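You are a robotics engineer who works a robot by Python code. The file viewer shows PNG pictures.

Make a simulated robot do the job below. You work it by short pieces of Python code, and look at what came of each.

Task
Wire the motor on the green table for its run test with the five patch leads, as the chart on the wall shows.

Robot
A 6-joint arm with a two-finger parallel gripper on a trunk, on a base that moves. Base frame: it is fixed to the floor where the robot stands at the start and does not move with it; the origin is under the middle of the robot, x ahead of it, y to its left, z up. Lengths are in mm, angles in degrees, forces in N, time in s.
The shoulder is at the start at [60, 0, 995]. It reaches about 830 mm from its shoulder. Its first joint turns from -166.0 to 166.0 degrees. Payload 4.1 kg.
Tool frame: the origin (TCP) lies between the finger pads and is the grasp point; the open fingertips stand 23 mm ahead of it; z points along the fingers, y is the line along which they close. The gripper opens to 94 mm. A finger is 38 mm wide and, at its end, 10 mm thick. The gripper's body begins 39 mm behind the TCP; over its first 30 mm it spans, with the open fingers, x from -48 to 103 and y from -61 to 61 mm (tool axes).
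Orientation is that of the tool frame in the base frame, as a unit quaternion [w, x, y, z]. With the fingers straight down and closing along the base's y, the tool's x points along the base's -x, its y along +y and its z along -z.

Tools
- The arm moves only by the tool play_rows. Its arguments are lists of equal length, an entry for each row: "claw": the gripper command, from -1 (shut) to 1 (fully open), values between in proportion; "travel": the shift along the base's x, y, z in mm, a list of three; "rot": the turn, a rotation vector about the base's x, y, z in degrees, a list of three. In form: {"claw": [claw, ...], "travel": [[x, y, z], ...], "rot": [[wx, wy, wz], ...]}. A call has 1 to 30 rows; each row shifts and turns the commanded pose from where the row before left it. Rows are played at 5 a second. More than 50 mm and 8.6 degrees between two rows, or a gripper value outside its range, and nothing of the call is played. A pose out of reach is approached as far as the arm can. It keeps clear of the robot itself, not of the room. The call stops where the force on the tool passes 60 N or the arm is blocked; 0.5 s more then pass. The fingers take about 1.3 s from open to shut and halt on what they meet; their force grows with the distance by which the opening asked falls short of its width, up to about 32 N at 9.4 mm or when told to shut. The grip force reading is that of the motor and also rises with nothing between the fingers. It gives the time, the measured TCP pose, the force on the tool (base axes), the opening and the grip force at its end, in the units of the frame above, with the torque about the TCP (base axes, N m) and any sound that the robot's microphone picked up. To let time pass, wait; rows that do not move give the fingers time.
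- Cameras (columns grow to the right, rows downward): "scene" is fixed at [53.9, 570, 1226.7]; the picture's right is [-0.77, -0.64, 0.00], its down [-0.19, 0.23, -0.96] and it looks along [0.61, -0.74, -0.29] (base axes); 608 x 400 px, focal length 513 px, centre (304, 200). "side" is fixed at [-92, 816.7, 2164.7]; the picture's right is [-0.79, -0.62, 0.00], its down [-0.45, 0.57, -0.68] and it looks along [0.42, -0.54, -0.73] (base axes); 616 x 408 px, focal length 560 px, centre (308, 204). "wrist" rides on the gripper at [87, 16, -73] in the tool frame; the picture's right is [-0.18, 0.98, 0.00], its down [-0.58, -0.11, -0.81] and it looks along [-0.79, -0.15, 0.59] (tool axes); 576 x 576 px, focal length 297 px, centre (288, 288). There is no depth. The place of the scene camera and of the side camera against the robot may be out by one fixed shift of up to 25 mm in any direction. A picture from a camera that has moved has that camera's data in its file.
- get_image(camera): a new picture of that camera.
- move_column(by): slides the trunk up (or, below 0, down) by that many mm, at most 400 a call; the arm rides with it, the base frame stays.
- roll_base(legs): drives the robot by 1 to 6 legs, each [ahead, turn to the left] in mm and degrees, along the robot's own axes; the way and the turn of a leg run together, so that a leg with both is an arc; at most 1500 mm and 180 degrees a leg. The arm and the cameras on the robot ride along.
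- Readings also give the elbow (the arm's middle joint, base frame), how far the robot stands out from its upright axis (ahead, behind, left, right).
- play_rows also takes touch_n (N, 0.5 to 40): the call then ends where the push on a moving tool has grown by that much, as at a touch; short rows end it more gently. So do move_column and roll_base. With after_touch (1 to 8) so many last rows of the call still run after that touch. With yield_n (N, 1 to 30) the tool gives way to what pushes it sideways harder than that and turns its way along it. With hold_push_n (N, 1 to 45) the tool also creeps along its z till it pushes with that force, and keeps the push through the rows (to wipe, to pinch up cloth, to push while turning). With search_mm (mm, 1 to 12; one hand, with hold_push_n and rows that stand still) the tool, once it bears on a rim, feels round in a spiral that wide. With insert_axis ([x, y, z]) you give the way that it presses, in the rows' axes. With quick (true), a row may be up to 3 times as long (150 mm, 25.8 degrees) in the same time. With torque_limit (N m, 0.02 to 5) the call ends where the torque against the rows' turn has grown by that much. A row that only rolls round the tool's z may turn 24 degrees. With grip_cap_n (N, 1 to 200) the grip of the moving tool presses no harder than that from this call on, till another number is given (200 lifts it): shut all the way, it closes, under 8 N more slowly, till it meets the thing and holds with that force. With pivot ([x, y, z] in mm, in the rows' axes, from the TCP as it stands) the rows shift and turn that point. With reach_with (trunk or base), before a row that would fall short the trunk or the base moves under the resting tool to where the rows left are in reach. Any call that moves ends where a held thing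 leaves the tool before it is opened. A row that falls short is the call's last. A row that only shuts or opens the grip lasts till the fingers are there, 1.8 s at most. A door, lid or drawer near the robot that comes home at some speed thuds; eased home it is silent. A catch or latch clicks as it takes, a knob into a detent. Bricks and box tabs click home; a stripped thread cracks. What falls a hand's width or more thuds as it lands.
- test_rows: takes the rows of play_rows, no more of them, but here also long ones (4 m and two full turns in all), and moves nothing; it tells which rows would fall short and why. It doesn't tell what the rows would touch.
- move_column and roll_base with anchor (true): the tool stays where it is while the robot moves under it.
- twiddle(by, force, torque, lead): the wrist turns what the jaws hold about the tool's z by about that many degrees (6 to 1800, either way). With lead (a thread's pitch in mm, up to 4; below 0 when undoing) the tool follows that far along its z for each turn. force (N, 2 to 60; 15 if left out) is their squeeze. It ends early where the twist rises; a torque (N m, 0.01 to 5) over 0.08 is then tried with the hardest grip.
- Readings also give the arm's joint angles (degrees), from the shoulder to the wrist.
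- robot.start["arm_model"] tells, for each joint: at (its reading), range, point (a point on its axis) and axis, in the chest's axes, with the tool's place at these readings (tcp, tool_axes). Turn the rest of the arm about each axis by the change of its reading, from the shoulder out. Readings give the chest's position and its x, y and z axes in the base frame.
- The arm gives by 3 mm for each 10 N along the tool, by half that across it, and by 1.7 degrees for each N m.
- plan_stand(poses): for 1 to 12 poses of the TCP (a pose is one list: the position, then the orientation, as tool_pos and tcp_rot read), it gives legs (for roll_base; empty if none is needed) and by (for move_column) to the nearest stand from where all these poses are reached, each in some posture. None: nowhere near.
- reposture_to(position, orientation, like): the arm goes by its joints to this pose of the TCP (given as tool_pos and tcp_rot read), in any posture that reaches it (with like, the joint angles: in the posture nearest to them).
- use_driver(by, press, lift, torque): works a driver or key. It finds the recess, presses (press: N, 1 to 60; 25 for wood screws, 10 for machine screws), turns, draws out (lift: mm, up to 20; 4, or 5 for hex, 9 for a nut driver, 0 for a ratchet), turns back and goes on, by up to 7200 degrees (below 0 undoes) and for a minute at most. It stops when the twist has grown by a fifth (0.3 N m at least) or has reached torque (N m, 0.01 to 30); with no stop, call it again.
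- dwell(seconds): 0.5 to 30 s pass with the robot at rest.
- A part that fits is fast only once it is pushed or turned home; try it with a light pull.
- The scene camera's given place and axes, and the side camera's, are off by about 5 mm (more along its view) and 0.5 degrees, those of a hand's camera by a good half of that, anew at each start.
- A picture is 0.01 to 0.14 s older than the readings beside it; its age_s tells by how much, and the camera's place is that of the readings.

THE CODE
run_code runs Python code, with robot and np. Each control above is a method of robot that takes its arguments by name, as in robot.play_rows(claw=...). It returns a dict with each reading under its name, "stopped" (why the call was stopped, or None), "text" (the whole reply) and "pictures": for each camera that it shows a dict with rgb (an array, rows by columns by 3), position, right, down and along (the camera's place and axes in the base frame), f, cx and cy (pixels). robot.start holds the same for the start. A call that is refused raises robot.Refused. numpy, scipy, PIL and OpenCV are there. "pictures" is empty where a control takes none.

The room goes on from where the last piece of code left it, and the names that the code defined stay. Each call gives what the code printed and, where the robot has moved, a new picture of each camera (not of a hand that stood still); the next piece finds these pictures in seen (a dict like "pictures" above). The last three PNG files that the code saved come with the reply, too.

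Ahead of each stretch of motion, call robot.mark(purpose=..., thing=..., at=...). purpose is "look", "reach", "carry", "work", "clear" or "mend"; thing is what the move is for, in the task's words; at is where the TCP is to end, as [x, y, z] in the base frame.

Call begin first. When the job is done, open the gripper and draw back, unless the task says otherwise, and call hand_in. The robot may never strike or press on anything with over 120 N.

Request:
begin()

```text
The code runs in /workdir/runs/start0.
time: 0.0
tool_pos: [364.0, 16.3, 1195.8]
tcp_rot: [0.0, 0.0, 1.0, 0.0]
wrist_force: [0.2, -0.4, -0.3]
wrist_torque: [-0.02, -0.02, 0.03]
opening: 93.9
finger_force: 0.1
joint angles: [-3.0, -11.9, 0.0, 97.0, 0.0, 94.9, 3.0]
elbow: [32.4, 0.2, 1306.3]
trunk travel left (down, up): [-425.0, 165.0]
robot x, y, heading: [2.1, -2.6, -0.0]
stands out: [411.0, 255.0, 271.0, 268.0]
chest position: [-0.4, -0.6, 995.8]
chest axes: [[1.0, 0.0, 0.0], [0.0, 1.0, -0.0001], [0.0, 0.0001, 1.0]]
at 0 s; pictures: scene, wrist, side
```

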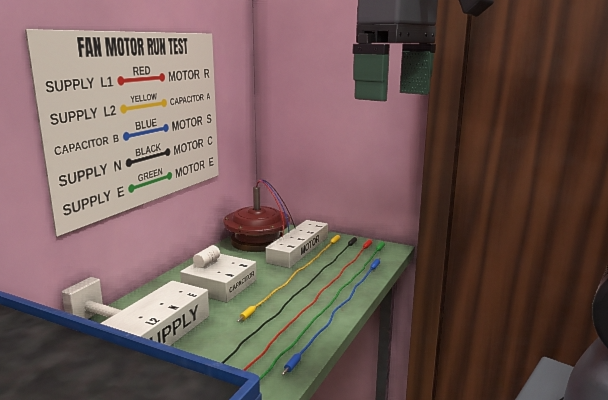

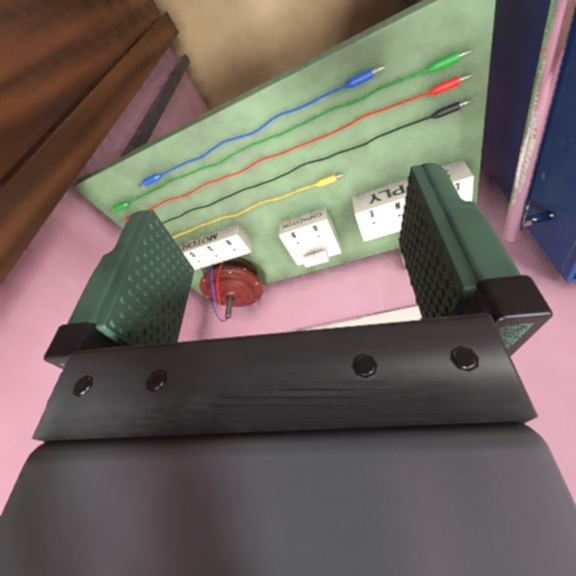

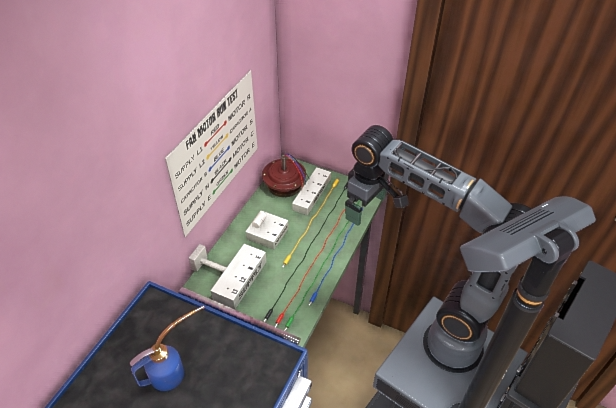

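```python
from PIL import Image
import cv2, json
print(robot.start.keys())
print(robot.start['arm_model'])
P0=robot.start['pictures']
for k,v in P0.items():
    print(k,{a:b for a,b in v.items() if a!='rgb'})
def crop(p,box,s,name):
    im=Image.fromarray(np.asarray(p['rgb']).astype(np.uint8)).crop(box)
    im=im.resize((im.width*s,im.height*s),Image.BICUBIC); im.save(name)
crop(P0['scene'],(40,180,430,400),4,'a.png')
crop(P0['side'],(170,130,400,360),6,'b.png')
crop(P0['wrist'],(70,20,500,340),4,'c.png')
```

```text
dict_keys(['stopped', 'text', 'time', 'tool_pos', 'tcp_rot', 'wrist_force', 'wrist_torque', 'opening', 'finger_force', 'joint angles', 'elbow', 'trunk travel left (down, up)', 'robot x, y, heading', 'stands out', 'chest position', 'chest axes', 'pictures', 'arm_model'])
{'at': [-3.02, -11.85, 0.0, 96.97, 0.0, 94.88, 3.02], 'range': [[-164.0, 164.0], [-84.0, 118.0], [0.0, 0.0], [2.0, 147.0], [-164.0, 164.0], [-115.0, 115.0], [-172.0, 172.0]], 'point': [[60.0, -0.1, -160.8], [60.0, -0.1, 0.1], [40.8, -1.1, 91.7], [31.4, -1.6, 313.0], [135.6, 3.9, 358.3], [363.5, 15.9, 377.8], [363.5, 15.9, 307.8]], 'axis': [[0.0, 0.0001, -1.0], [-0.0527, 0.9986, 0.0001], [0.0, 0.0, 0.0], [-0.0527, 0.9986, 0.0001], [0.995, 0.0525, 0.0851], [-0.0527, 0.9986, 0.0], [0.0, 0.0, -1.0]], 'slides': [False, False, False, False, False, False, False], 'tcp': [363.5, 15.9, 200.8], 'tool_axes': [[-1.0, 0.0, 0.0], [0.0, 1.0, 0.0], [0.0, 0.0, -1.0]]}
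scene {'position': array([  53.9,  570. , 1226.7]), 'right': array([-0.7702, -0.6378,  0.    ]), 'down': array([-0.1869,  0.2257, -0.9561]), 'along': array([ 0.6098, -0.7364, -0.2931]), 'f': 513.1, 'cx': 304.0, 'cy': 200.0, 'age_s': 0.097}
wrist {'position': array([ 276.2,   31.8, 1269.1]), 'right': array([0.1845, 0.9828, 0.    ]), 'down': array([ 0.5813, -0.1091,  0.8064]), 'along': array([ 0.7925, -0.1487, -0.5915]), 'f': 296.6, 'cx': 288.0, 'cy': 288.0, 'age_s': 0.096}
side {'position': array([ -92. ,  816.7, 2164.7]), 'right': array([-0.7858, -0.6185,  0.    ]), 'down': array([-0.4524,  0.5748, -0.6818]), 'along': array([ 0.4217, -0.5358, -0.7315]), 'f': 560.5, 'cx': 308.0, 'cy': 204.0, 'age_s': 0.119}
at 0 s; pictures: a.png, b.png, c.png
```

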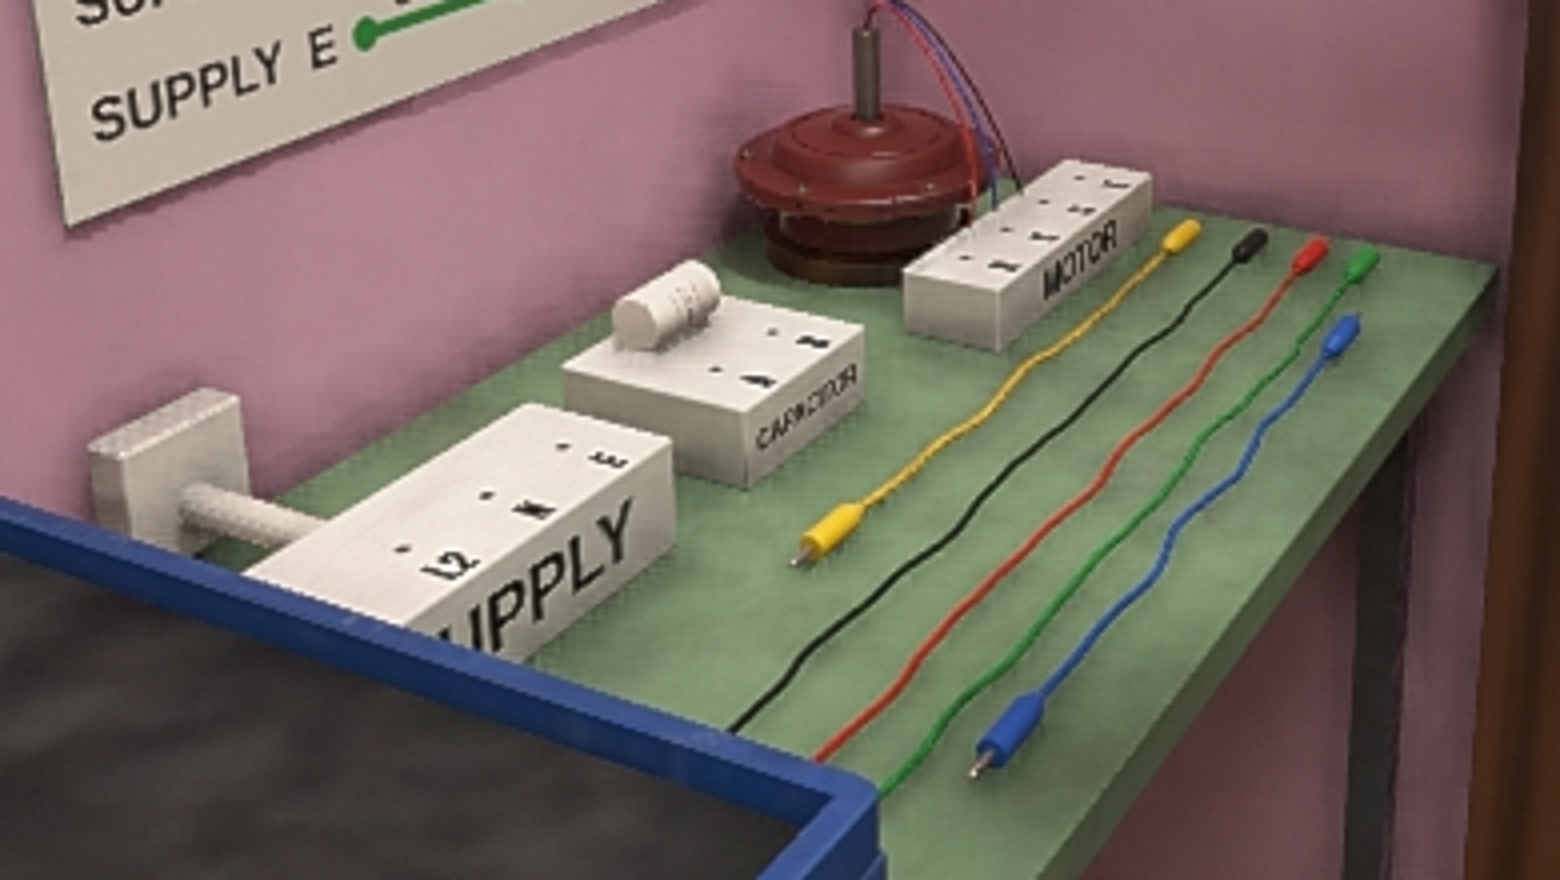

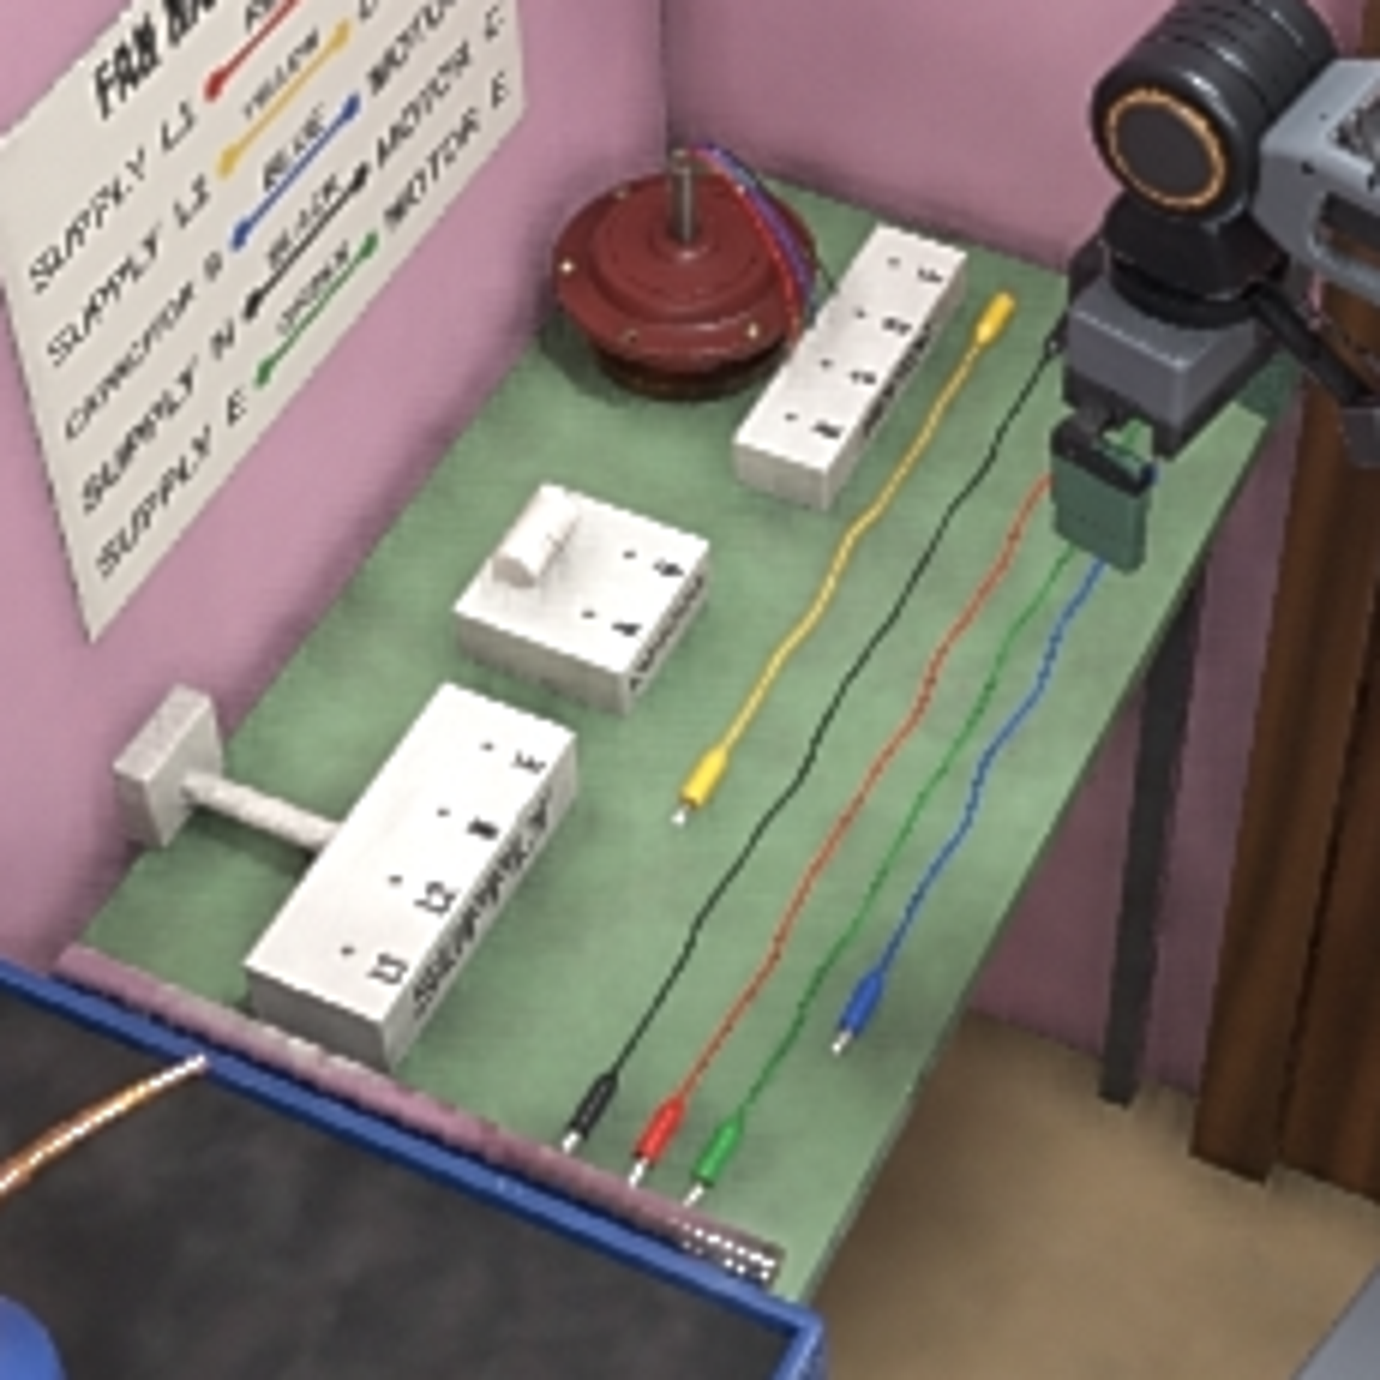

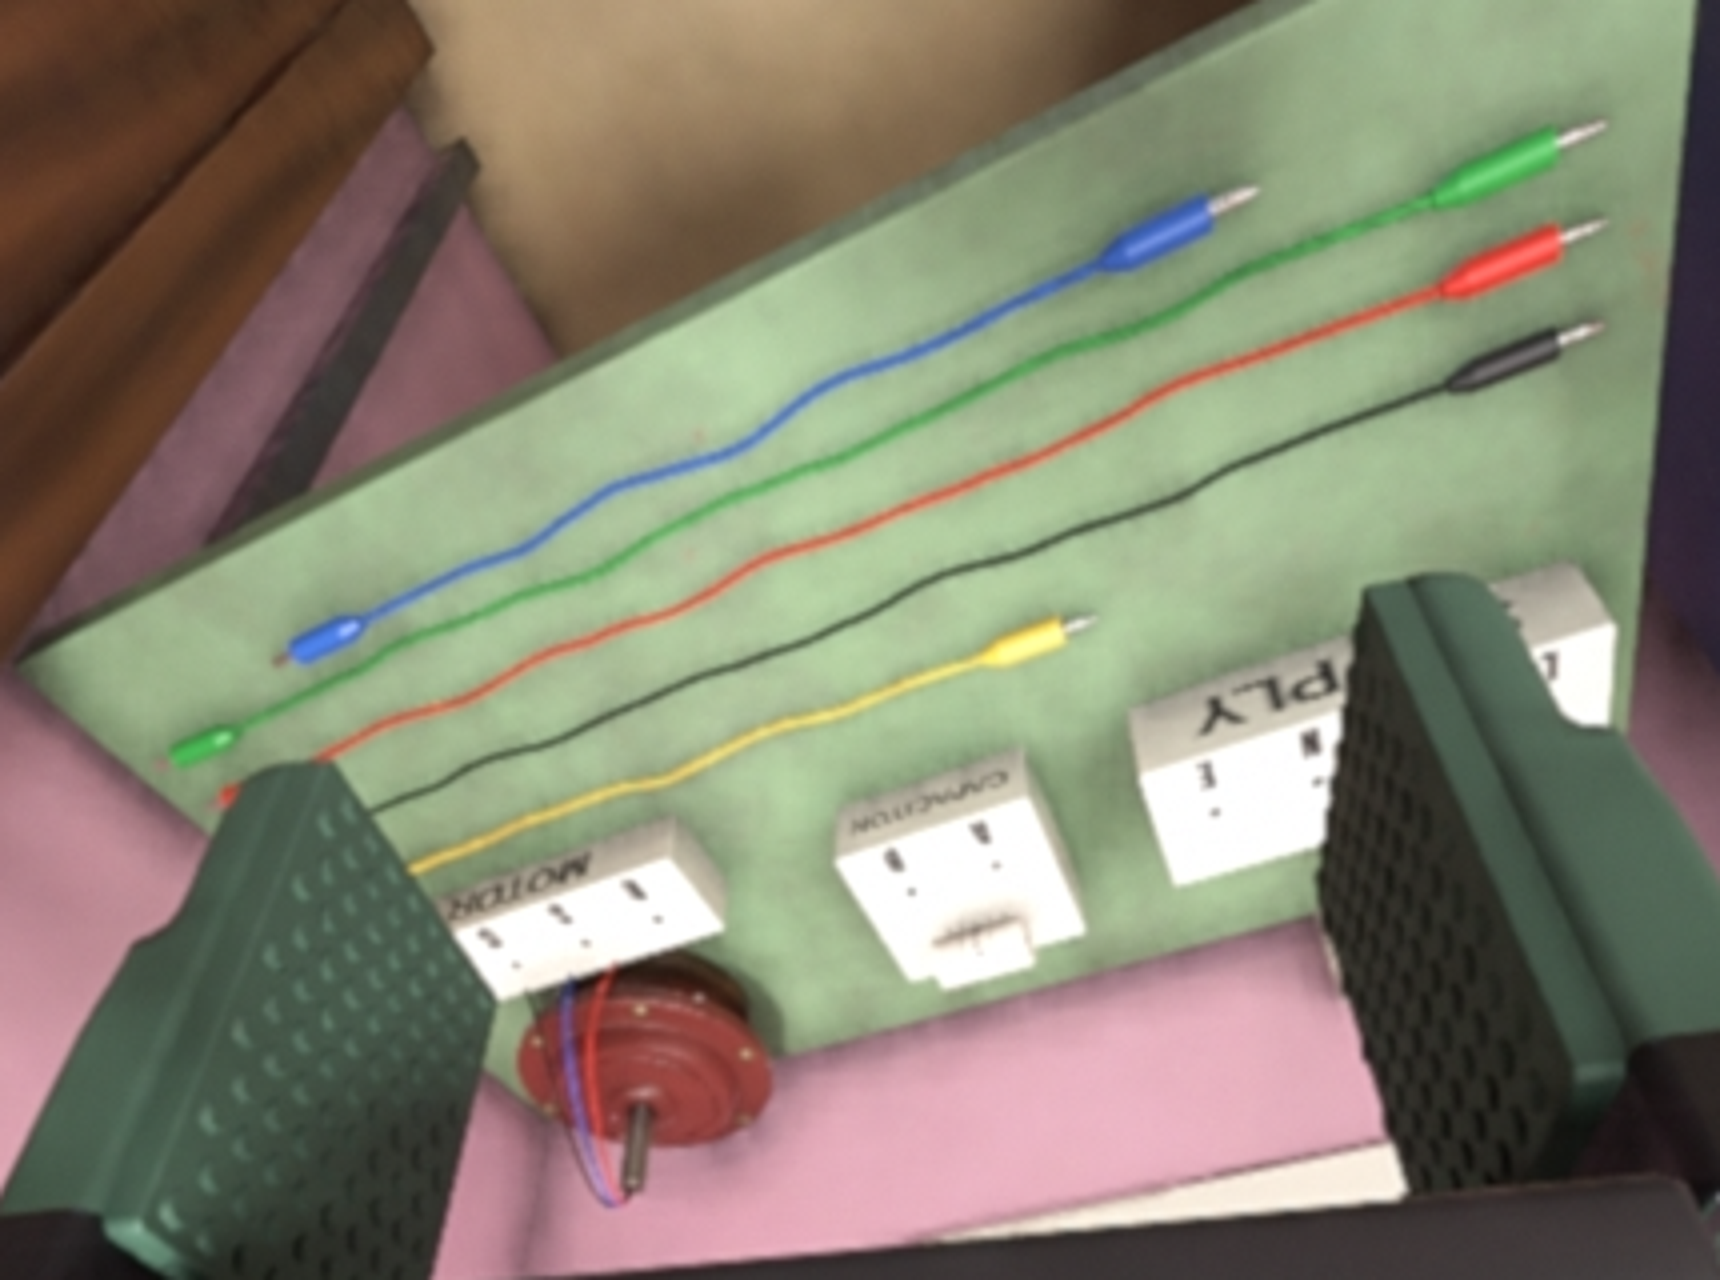

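```python
def avg(cam,n=8):
    ims=[];p=None
    for i in range(n):
        r=robot.get_image(camera=cam); p=r['pictures'][cam]; ims.append(np.asarray(p['rgb']).astype(float))
    q=dict(p); q['rgb']=np.mean(ims,0); q['std']=np.std(ims,0).mean(); q['read']={k:v for k,v in r.items() if k not in('pictures',)}
    return q
A0={c:avg(c) for c in ['scene','side','wrist']}
print([A0[c]['std'] for c in A0]); print(A0['wrist']['read']['text'])
from PIL import ImageDraw
def crop(p,box,s,name=None,grid=None,pts=None,gain=None):
    a=np.asarray(p['rgb']).astype(np.float32)
    x0,y0,x1,y1=[int(round(b)) for b in box]
    M=np.array([[s,0,-x0*s+(s-1)/2],[0,s,-y0*s+(s-1)/2]],np.float32)
    o=cv2.warpAffine(a,M,((x1-x0)*s,(y1-y0)*s),flags=cv2.INTER_CUBIC)
    if gain: o=(o-gain[0])*255/(gain[1]-gain[0])
    im=Image.fromarray(np.clip(o,0,255).astype(np.uint8))
    d=ImageDraw.Draw(im)
    if grid:
        for x in range((x0//grid+1)*grid,x1,grid):
            d.line([((x-x0)*s,0),((x-x0)*s,8)],fill=(255,255,0)); d.text(((x-x0)*s+2,8),str(x),fill=(255,255,0))
        for y in range((y0//grid+1)*grid,y1,grid):
            d.line([(0,(y-y0)*s),(8,(y-y0)*s)],fill=(255,255,0)); d.text((10,(y-y0)*s-4),str(y),fill=(255,255,0))
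    if pts is not None:
        for u,v in pts:
            X,Y=(u-x0)*s,(v-y0)*s
            d.line([(X-6,Y),(X+6,Y)],fill=(255,0,255)); d.line([(X,Y-6),(X,Y+6)],fill=(255,0,255))
    if name: im.save(name)
    return im
crop(A0['scene'],(20,20,230,240),5,'a.png')
crop(A0['scene'],(170,200,400,330),7,'b.png',grid=10)
crop(A0['side'],(280,160,350,225),14,'c.png',grid=10)
```

```text
[np.float64(0.6905397778039054), np.float64(0.7042938545242143), np.float64(4.301218780014834)]
taken
at 0 s; pictures: a.png, b.png, c.png
```

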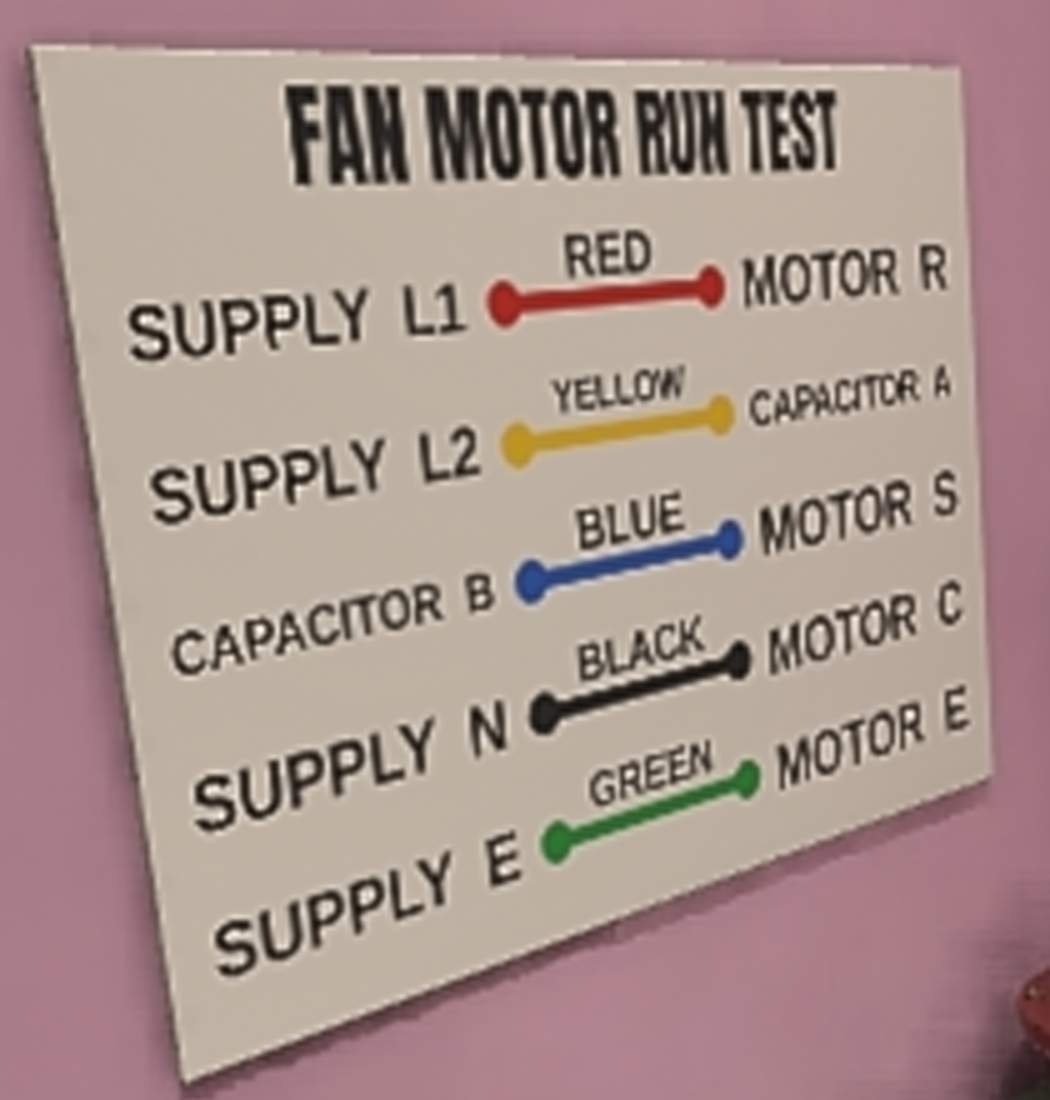

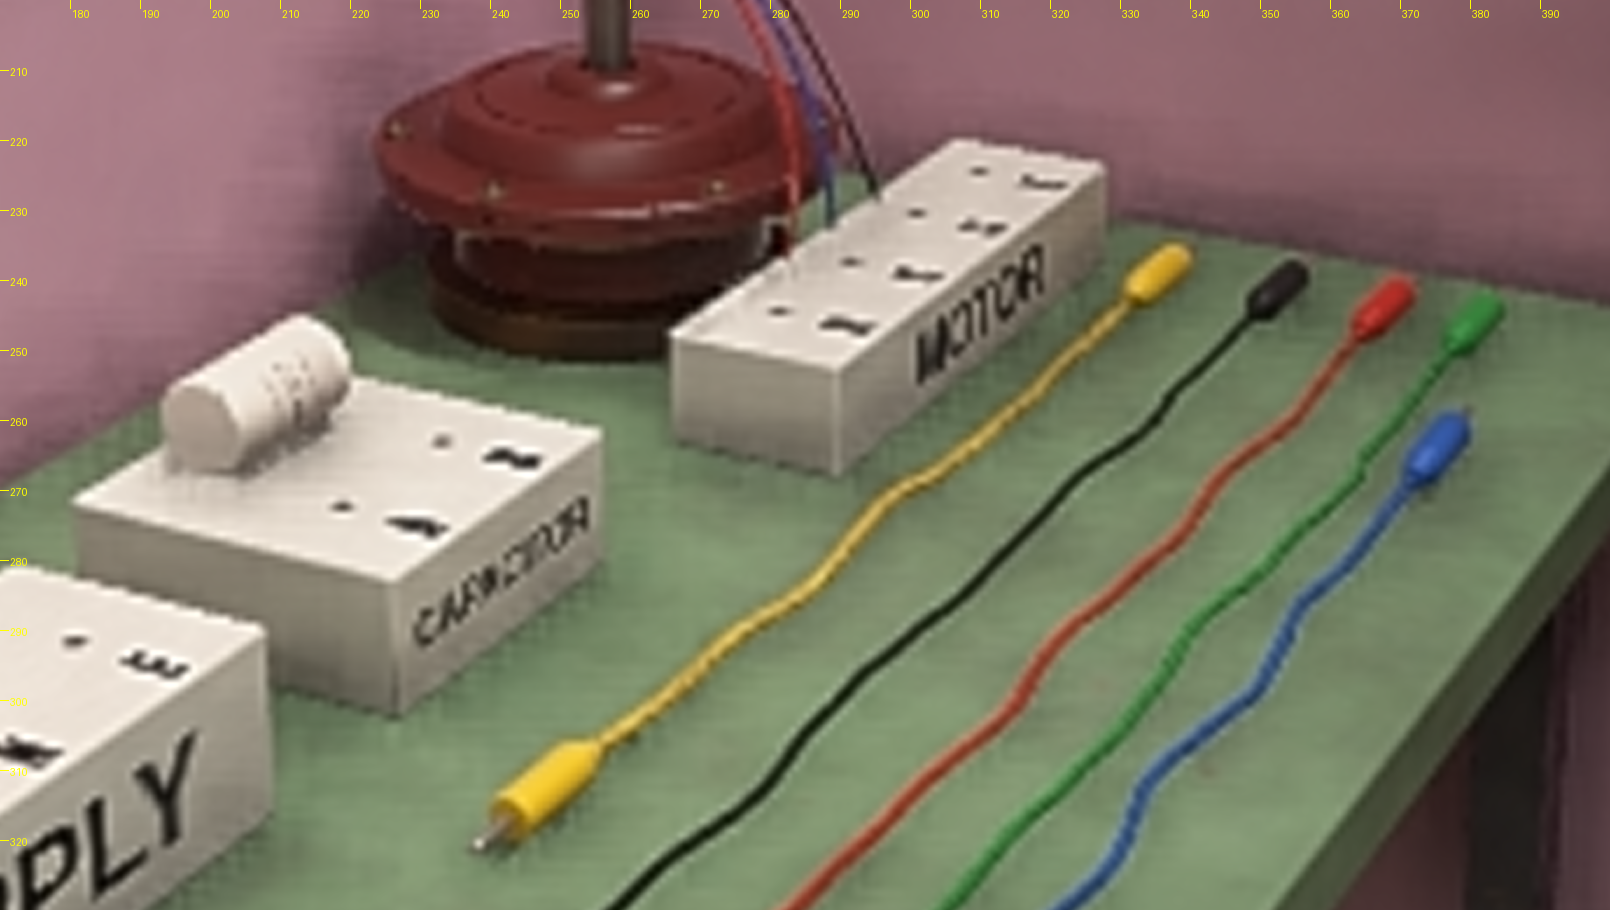

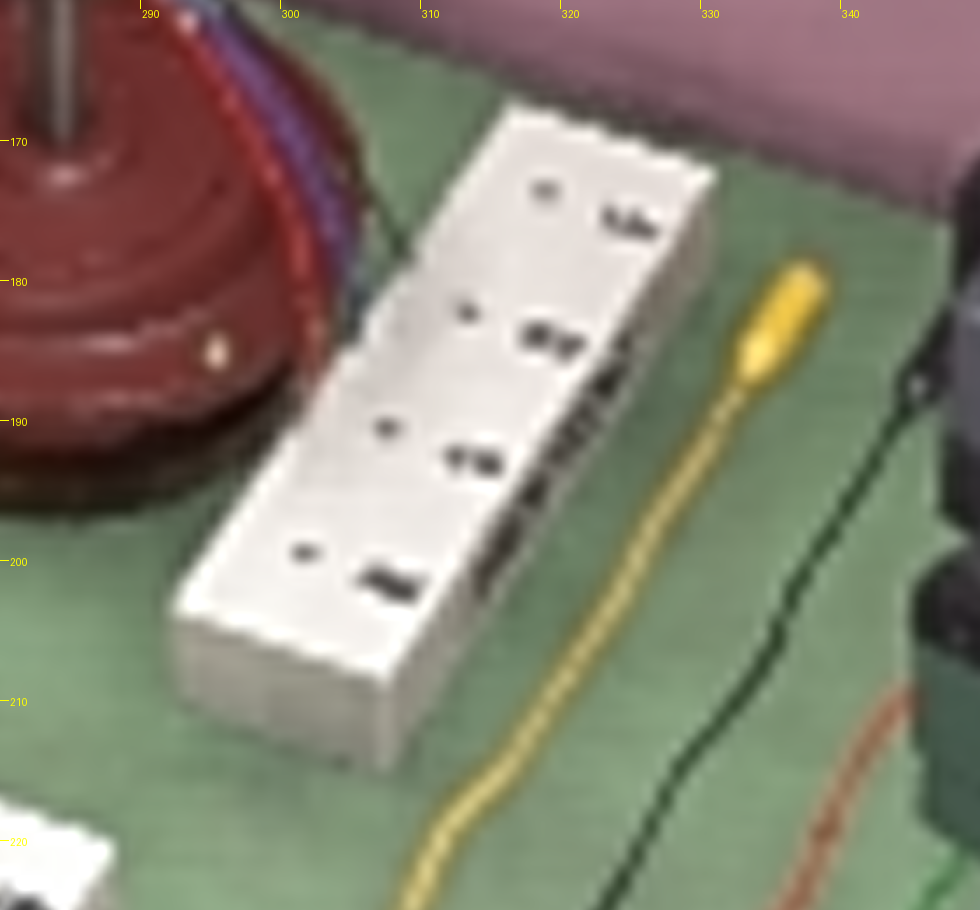

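```python
crop(A0['wrist'],(150,180,500,300),5,'a.png',grid=10)
crop(A0['side'],(190,200,330,345),9,'b.png',grid=10)
crop(A0['scene'],(50,260,330,400),6,'c.png',grid=10)
```

```text
at 0 s; pictures: a.png, b.png, c.png
```

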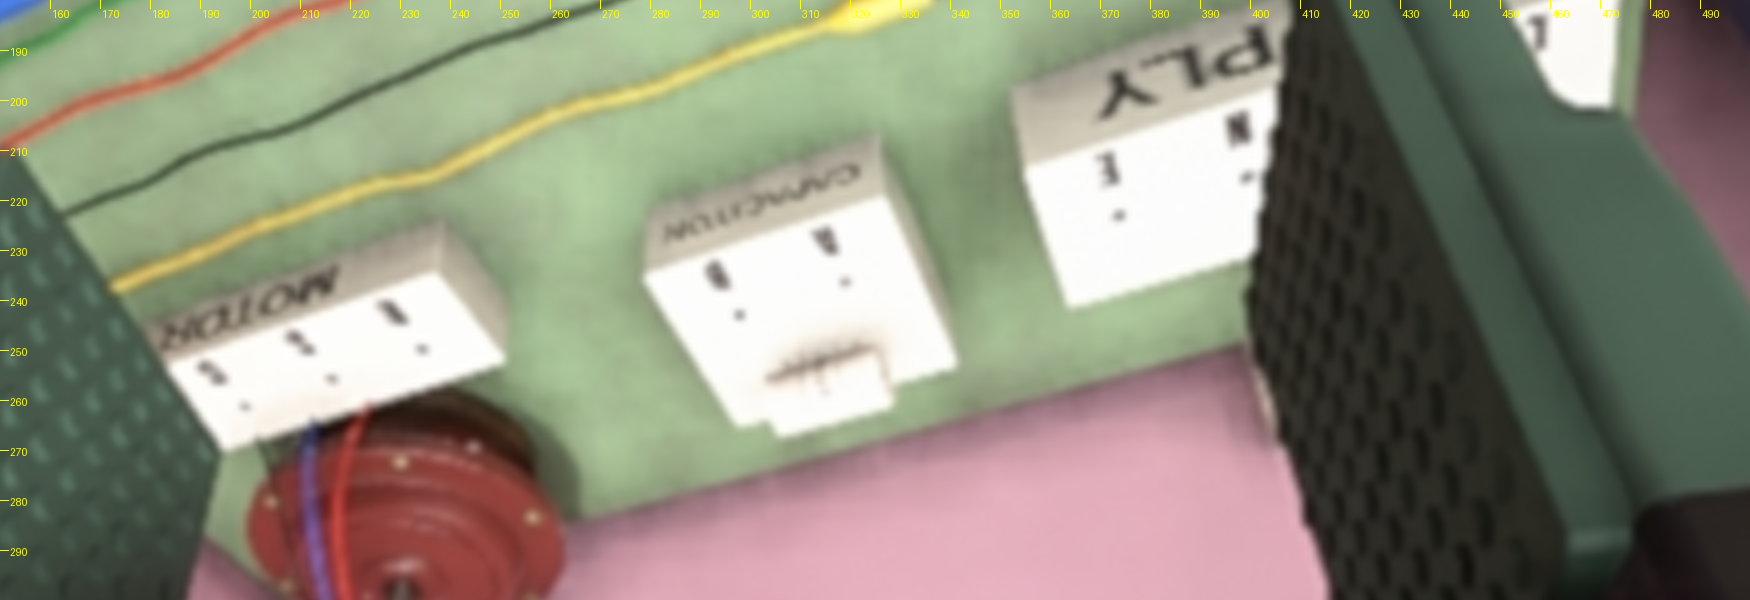

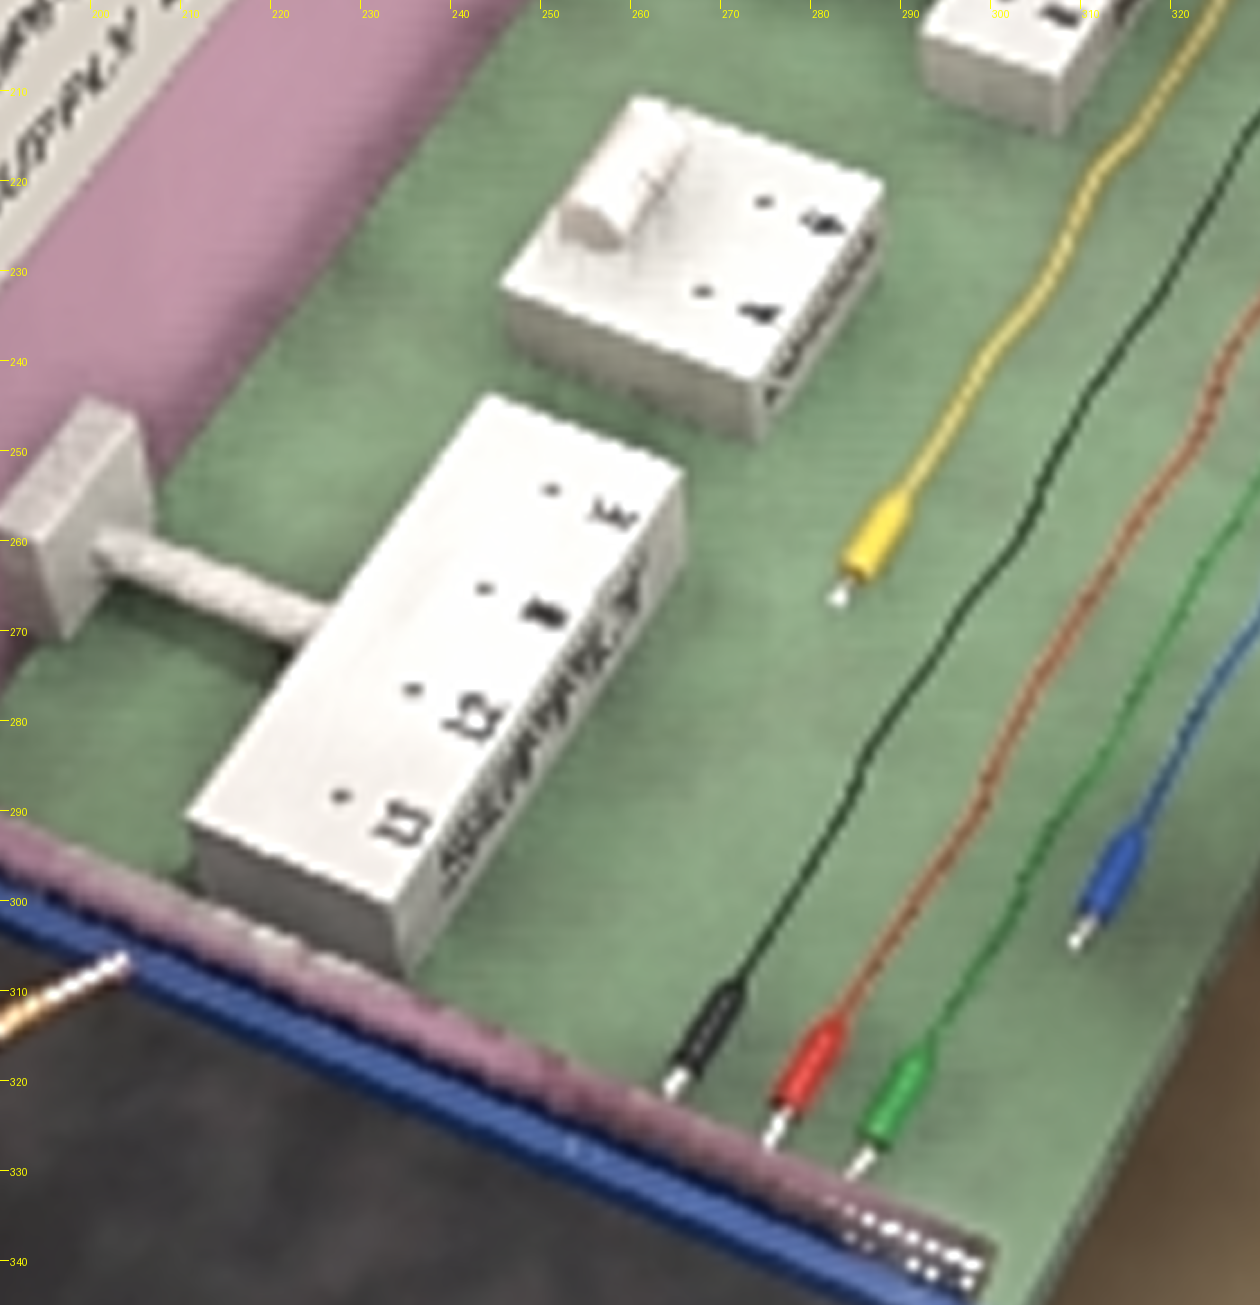

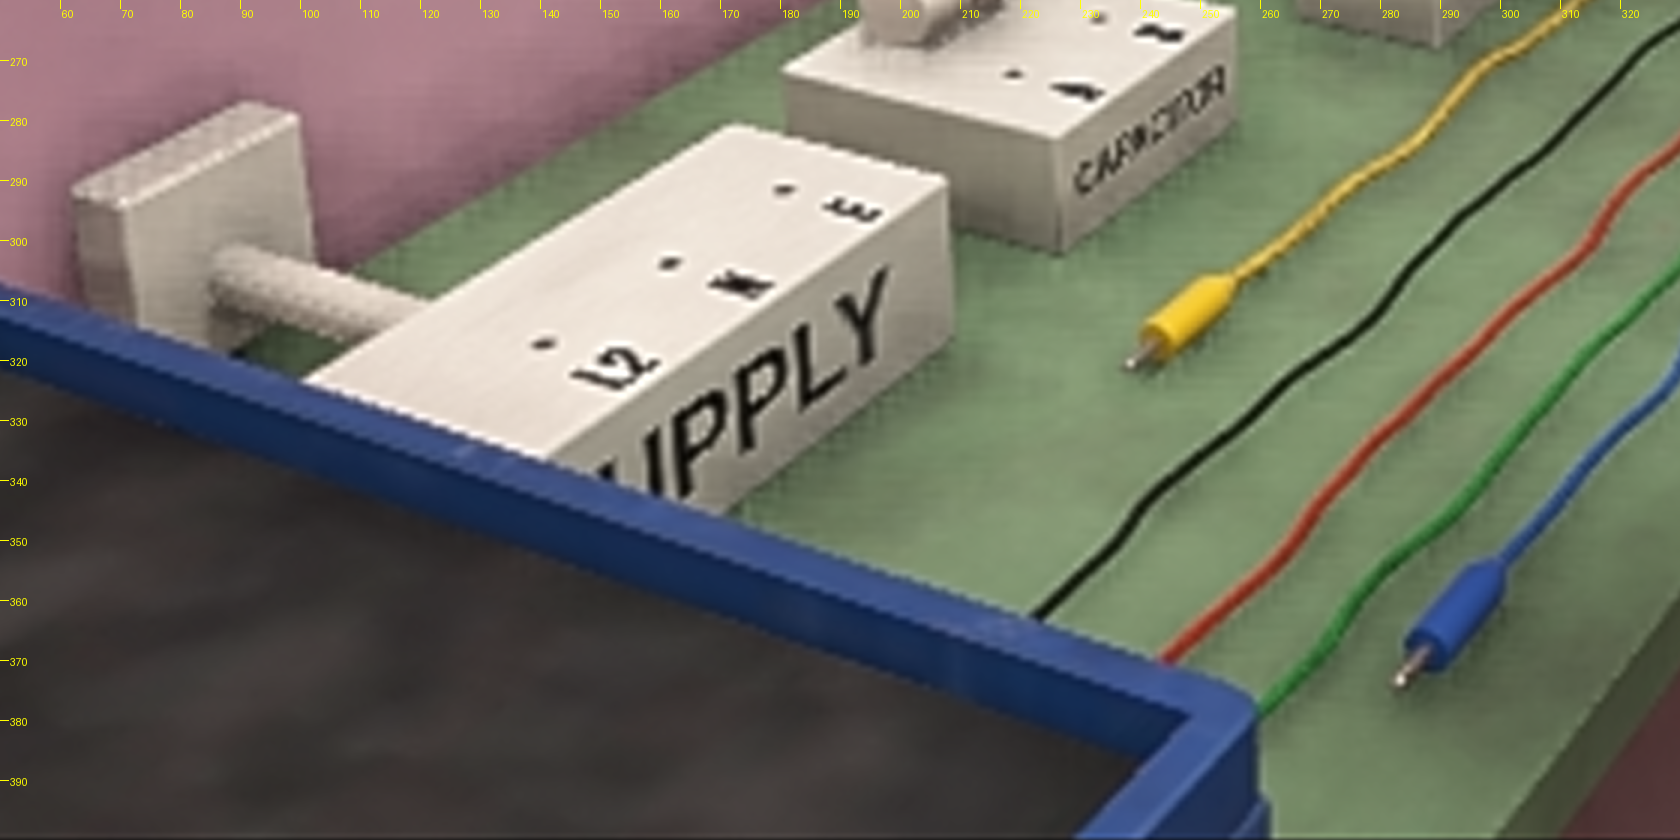

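```python
from scipy.spatial.transform import Rotation as Rot
from scipy.optimize import least_squares
np.set_printoptions(precision=2,suppress=True,linewidth=160)
def q2R(q): return Rot.from_quat([q[1],q[2],q[3],q[0]]).as_matrix()
def R2q(R):
    q=Rot.from_matrix(R).as_quat(); return [q[3],q[0],q[1],q[2]]
def camR(p):
    M=np.array([p['right'],p['down'],p['along']]).T
    U,_,Vt=np.linalg.svd(M); return U@Vt
views={'scene':A0['scene'],'side':A0['side'],'w0':A0['wrist']}
obs={'scene':dict(mR=(281.4,244.4),mC=(291.6,237.4),mS=(301,230.4),mE=(310,224.5),cA=(218.9,272.3),cB=(233.1,263),sE=(180.7,291.7),sN=(161.7,303.8),sL2=(140.7,317.3),
 m_nl=(289.7,252.6),m_fl=(265.7,247.6),m_nr=(327.9,223.3),m_fr=(306.4,219.9),m_b=(289.7,268),c_nl=(226.3,283),c_nr=(256,261.4),c_fl=(180.3,271.6),c_b=(227,302.4),s_nr=(208,289.7),s_fr=(172.2,280.5),yLt=(238,321),bLt=(282.8,373.8)),
'side':dict(mR=(301.8,199.4),mC=(307.6,190.6),mS=(313.4,182.3),mE=(318.9,173.6),cA=(268,232.3),cB=(274.9,222.4),sE=(251.2,254.4),sN=(243.9,265.4),sL2=(235.9,276.7),sL1=(227.9,288.5),
 m_nl=(307.7,208.6),m_fl=(292.1,203.4),m_nr=(331.2,172.4),m_fr=(316.5,167.1),m_b=(307.6,215.2),c_nl=(274.1,242.1),c_nr=(288.4,220.4),c_fl=(245.4,231.6),c_b=(274.3,249.2),s_nr=(266,252.1),s_fr=(244.2,243.6),yLt=(283,266.8),bLt=(309.3,305.1)),
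'w0':dict(mR=(234.4,249.8),mC=(216.4,255.8),mS=(199,261.2),cA=(319,236.4),cB=(298,243),sE=(373.8,223),sN=(399.4,215.4),m_nl=(237.6,234),m_fl=(251.4,252.4),m_b=(238.8,223.2),c_nl=(327,219),c_nr=(278.4,234.6),c_fl=(341.8,253.2),c_b=(326,206.4),s_nr=(355,213.4),s_fr=(363.6,241.8),yLt=(343.8,175),bLt=(384.3,67.5))}
cal={'scene':np.zeros(6),'side':np.zeros(6),'wrist':np.zeros(6)}
def kind(p): return {608:'scene',616:'side',576:'wrist'}[np.asarray(p['rgb']).shape[1]]
def cam(p,c=None,extra=None):
    k=kind(p); c=cal[k] if c is None else c
    R=camR(p); t=np.array(p['position'],float)
    if k=='wrist': t=t+R@c[:3]
    else: t=t+c[:3]
    R=R@Rot.from_rotvec(np.radians(c[3:6])).as_matrix()
    if extra is not None:
        t=t+extra[:3]; R=R@Rot.from_rotvec(np.radians(extra[3:6])).as_matrix()
    return t,R
def proj(p,X,c=None,extra=None):
    t,R=cam(p,c,extra); Y=(np.asarray(X,float)-t)@R
    return np.stack([p['cx']+p['f']*Y[...,0]/Y[...,2],p['cy']+p['f']*Y[...,1]/Y[...,2]],-1)
def ray(p,uv):
    t,R=cam(p); d=R@np.array([(uv[0]-p['cx'])/p['f'],(uv[1]-p['cy'])/p['f'],1]); return t,d/np.linalg.norm(d)
def onz(p,uv,z):
    t,d=ray(p,uv); return t+d*(z-t[2])/d[2]
def tri(lst):
    A=np.zeros((3,3));b=np.zeros(3)
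    for p,uv in lst:
        t,d=ray(p,uv); M=np.eye(3)-np.outer(d,d); A+=M;b+=M@t
    return np.linalg.solve(A,b)
def BA(verbose=True):
    names=sorted({n for v in obs for n in obs[v] if sum(n in obs[w] for w in obs)>=2})
    X0=np.array([tri([(views[v],obs[v][n]) for v in obs if n in obs[v]]) for n in names])
    def res(x):
        sh=x[:3]; c={'scene':x[3:9].copy(),'side':x[9:15].copy(),'wrist':x[15:21]}
        X=x[21:].reshape(-1,3); r=[sh/14]
        for k,(st,sr) in {'scene':(5,.4),'side':(5,.4),'wrist':(2,.25)}.items(): r+= [c[k][:3]/st,c[k][3:]/sr]
        c['scene'][:3]+=sh;c['side'][:3]+=sh
        for v in obs:
            ns=[n for n in obs[v] if n in names]
            if not ns: continue
            e=proj(views[v],X[[names.index(n) for n in ns]],c[kind(views[v])])-np.array([obs[v][n] for n in ns])
            r.append(e.ravel()/0.35)
        I=names.index
        for grp in (['mR','mC','mS','mE','m_nl','m_fl','m_nr','m_fr'],['cA','cB','c_nl','c_nr','c_fl'],['sE','sN','sL2','s_nr','s_fr'],['m_b','c_b'],['yLt','bLt']):
            z=X[[I(n) for n in grp if n in names],2]; r.append((z-z.mean())/0.3)
        return np.concatenate(r)
    s=least_squares(res,np.r_[np.zeros(21),X0.ravel()]); x=s.x
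    cal['scene']=x[3:9]+np.r_[x[:3],0,0,0];cal['side']=x[9:15]+np.r_[x[:3],0,0,0];cal['wrist']=x[15:21]
    W=dict(zip(names,x[21:].reshape(-1,3)))
    if verbose:
        print(s.cost,len(s.fun),cal)
        for n in names: print(n,W[n],[np.round(np.linalg.norm(proj(views[v],W[n])-obs[v][n]),1).item() for v in obs if n in obs[v]])
    return W
W=BA()
```

```text
14.297865591766476 167 {'scene': array([-11.2 ,  -0.84,   9.94,  -0.04,   0.39,  -0.06]), 'side': array([-12.95,   2.48,   6.73,   0.08,  -0.13,  -0.14]), 'wrist': array([0.03, 0.01, 0.28, 0.07, 0.08, 0.07])}
bLt [437.55 129.34 810.92] [0.1, 0.2, 0.1]
cA [688.43  17.16 844.15] [0.2, 0.2, 0.1]
cB [698.33 -26.38 844.2 ] [0.3, 0.1, 0.2]
c_b [648.84  36.42 806.63] [0.2, 0.6, 0.3]
c_fl [744.59  58.81 844.14] [0.2, 0.2, 0.1]
c_nl [647.77  36.25 844.03] [0.3, 0.2, 0.2]
c_nr [670.19 -59.5  844.09] [0.5, 0.1, 0.6]
mC [ 706.42 -202.45  841.1 ] [0.2, 0.0, 0.2]
mE [ 726.38 -290.22  841.09] [0.1, 0.1]
mR [ 696.34 -158.99  841.1 ] [0.0, 0.0, 0.1]
mS [ 716.11 -245.93  841.16] [0.3, 0.2, 0.0]
m_b [ 657.75 -140.22  806.58] [0.2, 0.1, 0.1]
m_fl [ 709.95 -126.35  841.07] [0.2, 0.3, 0.2]
m_fr [ 752.85 -310.21  841.07] [0.1, 0.1]
m_nl [ 655.56 -138.3   841.04] [0.2, 0.1, 0.1]
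m_nr [ 698.32 -321.29  841.15] [0.3, 0.3]
sE [664.39 118.93 854.09] [0.2, 0.2, 0.2]
sL2 [644.68 205.91 854.08] [0.1, 0.2]
sN [654.33 162.5  854.16] [0.2, 0.1, 0.1]
s_fr [709.21 101.7  854.  ] [0.2, 0.1, 0.1]
s_nr [636.12  85.78 854.01] [0.3, 0.1, 0.4]
yLt [583.95  72.21 810.89] [0.3, 0.2, 0.4]
at 0 s; pictures: none, as the robot has not moved
```

```python
W['sL1']=onz(views['side'],obs['side']['sL1'],854.1)
d=(W['sL1']-W['sE'])+(W['mR']-W['mE']); th=np.arctan2(-d[0],d[1]); print(np.degrees(th))
ea=np.array([np.cos(th),np.sin(th),0]); eb=np.array([-np.sin(th),np.cos(th),0]); ez=np.array([0,0,1.])
RT=np.array([ea,eb,ez]).T
T=lambda p: np.asarray(p)@RT
B=lambda p: RT@np.asarray(p,float)
for n in W: print(n,T(W[n]))
def ortho(p,z,a0,a1,b0,b1,s,name=None):
    # picture: up = +a, left = +b
    bb,aa=np.meshgrid(b1-(np.arange(int((b1-b0)*s))+.5)/s,a1-(np.arange(int((a1-a0)*s))+.5)/s)
    X=np.stack([aa,bb,np.full_like(aa,z)],-1)@RT.T
    uv=proj(p,X).astype(np.float32)-0.5
    t,R=cam(p); uv[((X-t)@R[:,2])<1]=-10
    o=cv2.remap(np.asarray(p['rgb']).astype(np.float32),uv[...,0],uv[...,1],cv2.INTER_CUBIC)
    im=Image.fromarray(np.clip(o,0,255).astype(np.uint8)); d=ImageDraw.Draw(im)
    g=50 if s<5 else 10
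    for b in range(int(b0//g+1)*g,int(b1),g): d.line([((b1-b)*s,0),((b1-b)*s,8)],fill=(255,255,0)); d.text(((b1-b)*s+2,8),str(b),fill=(255,255,0))
    for a in range(int(a0//g+1)*g,int(a1),g): d.line([(0,(a1-a)*s),(8,(a1-a)*s)],fill=(255,255,0)); d.text((10,(a1-a)*s-4),str(a),fill=(255,255,0))
    if name: im.save(name)
    return im
ortho(views['w0'],811,350,900,-600,250,2,'a.png');ortho(views['side'],811,350,900,-600,250,2,'b.png');ortho(views['scene'],811,350,900,-600,250,2,'c.png')
```

```text
12.892822174580914
bLt [455.38  28.45 810.92]
cA [ 674.9  -136.88  844.15]
cB [ 674.84 -181.53  844.2 ]
c_b [ 640.61 -109.27  806.63]
c_fl [ 738.94 -108.81  844.14]
c_nl [ 639.53 -109.2   844.03]
c_nr [ 640.02 -207.54  844.09]
mC [ 643.44 -354.96  841.1 ]
mE [ 643.31 -444.98  841.09]
mR [ 643.31 -310.35  841.1 ]
mS [ 643.18 -399.51  841.16]
m_b [ 609.88 -283.44  806.58]
m_fl [ 663.86 -281.58  841.07]
m_fr [ 664.65 -470.37  841.07]
m_nl [ 608.18 -281.08  841.04]
m_nr [ 609.03 -469.01  841.15]
sE [674.17 -32.32 854.09]
sL2 [674.37  56.88 854.08]
sN [674.09  12.4  854.16]
s_fr [714.02 -59.11 854.  ]
s_nr [639.22 -58.32 854.01]
yLt [585.34 -59.91 810.89]
sL1 [674.17 102.25 854.1 ]
at 0 s; pictures: a.png, b.png, c.png
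```

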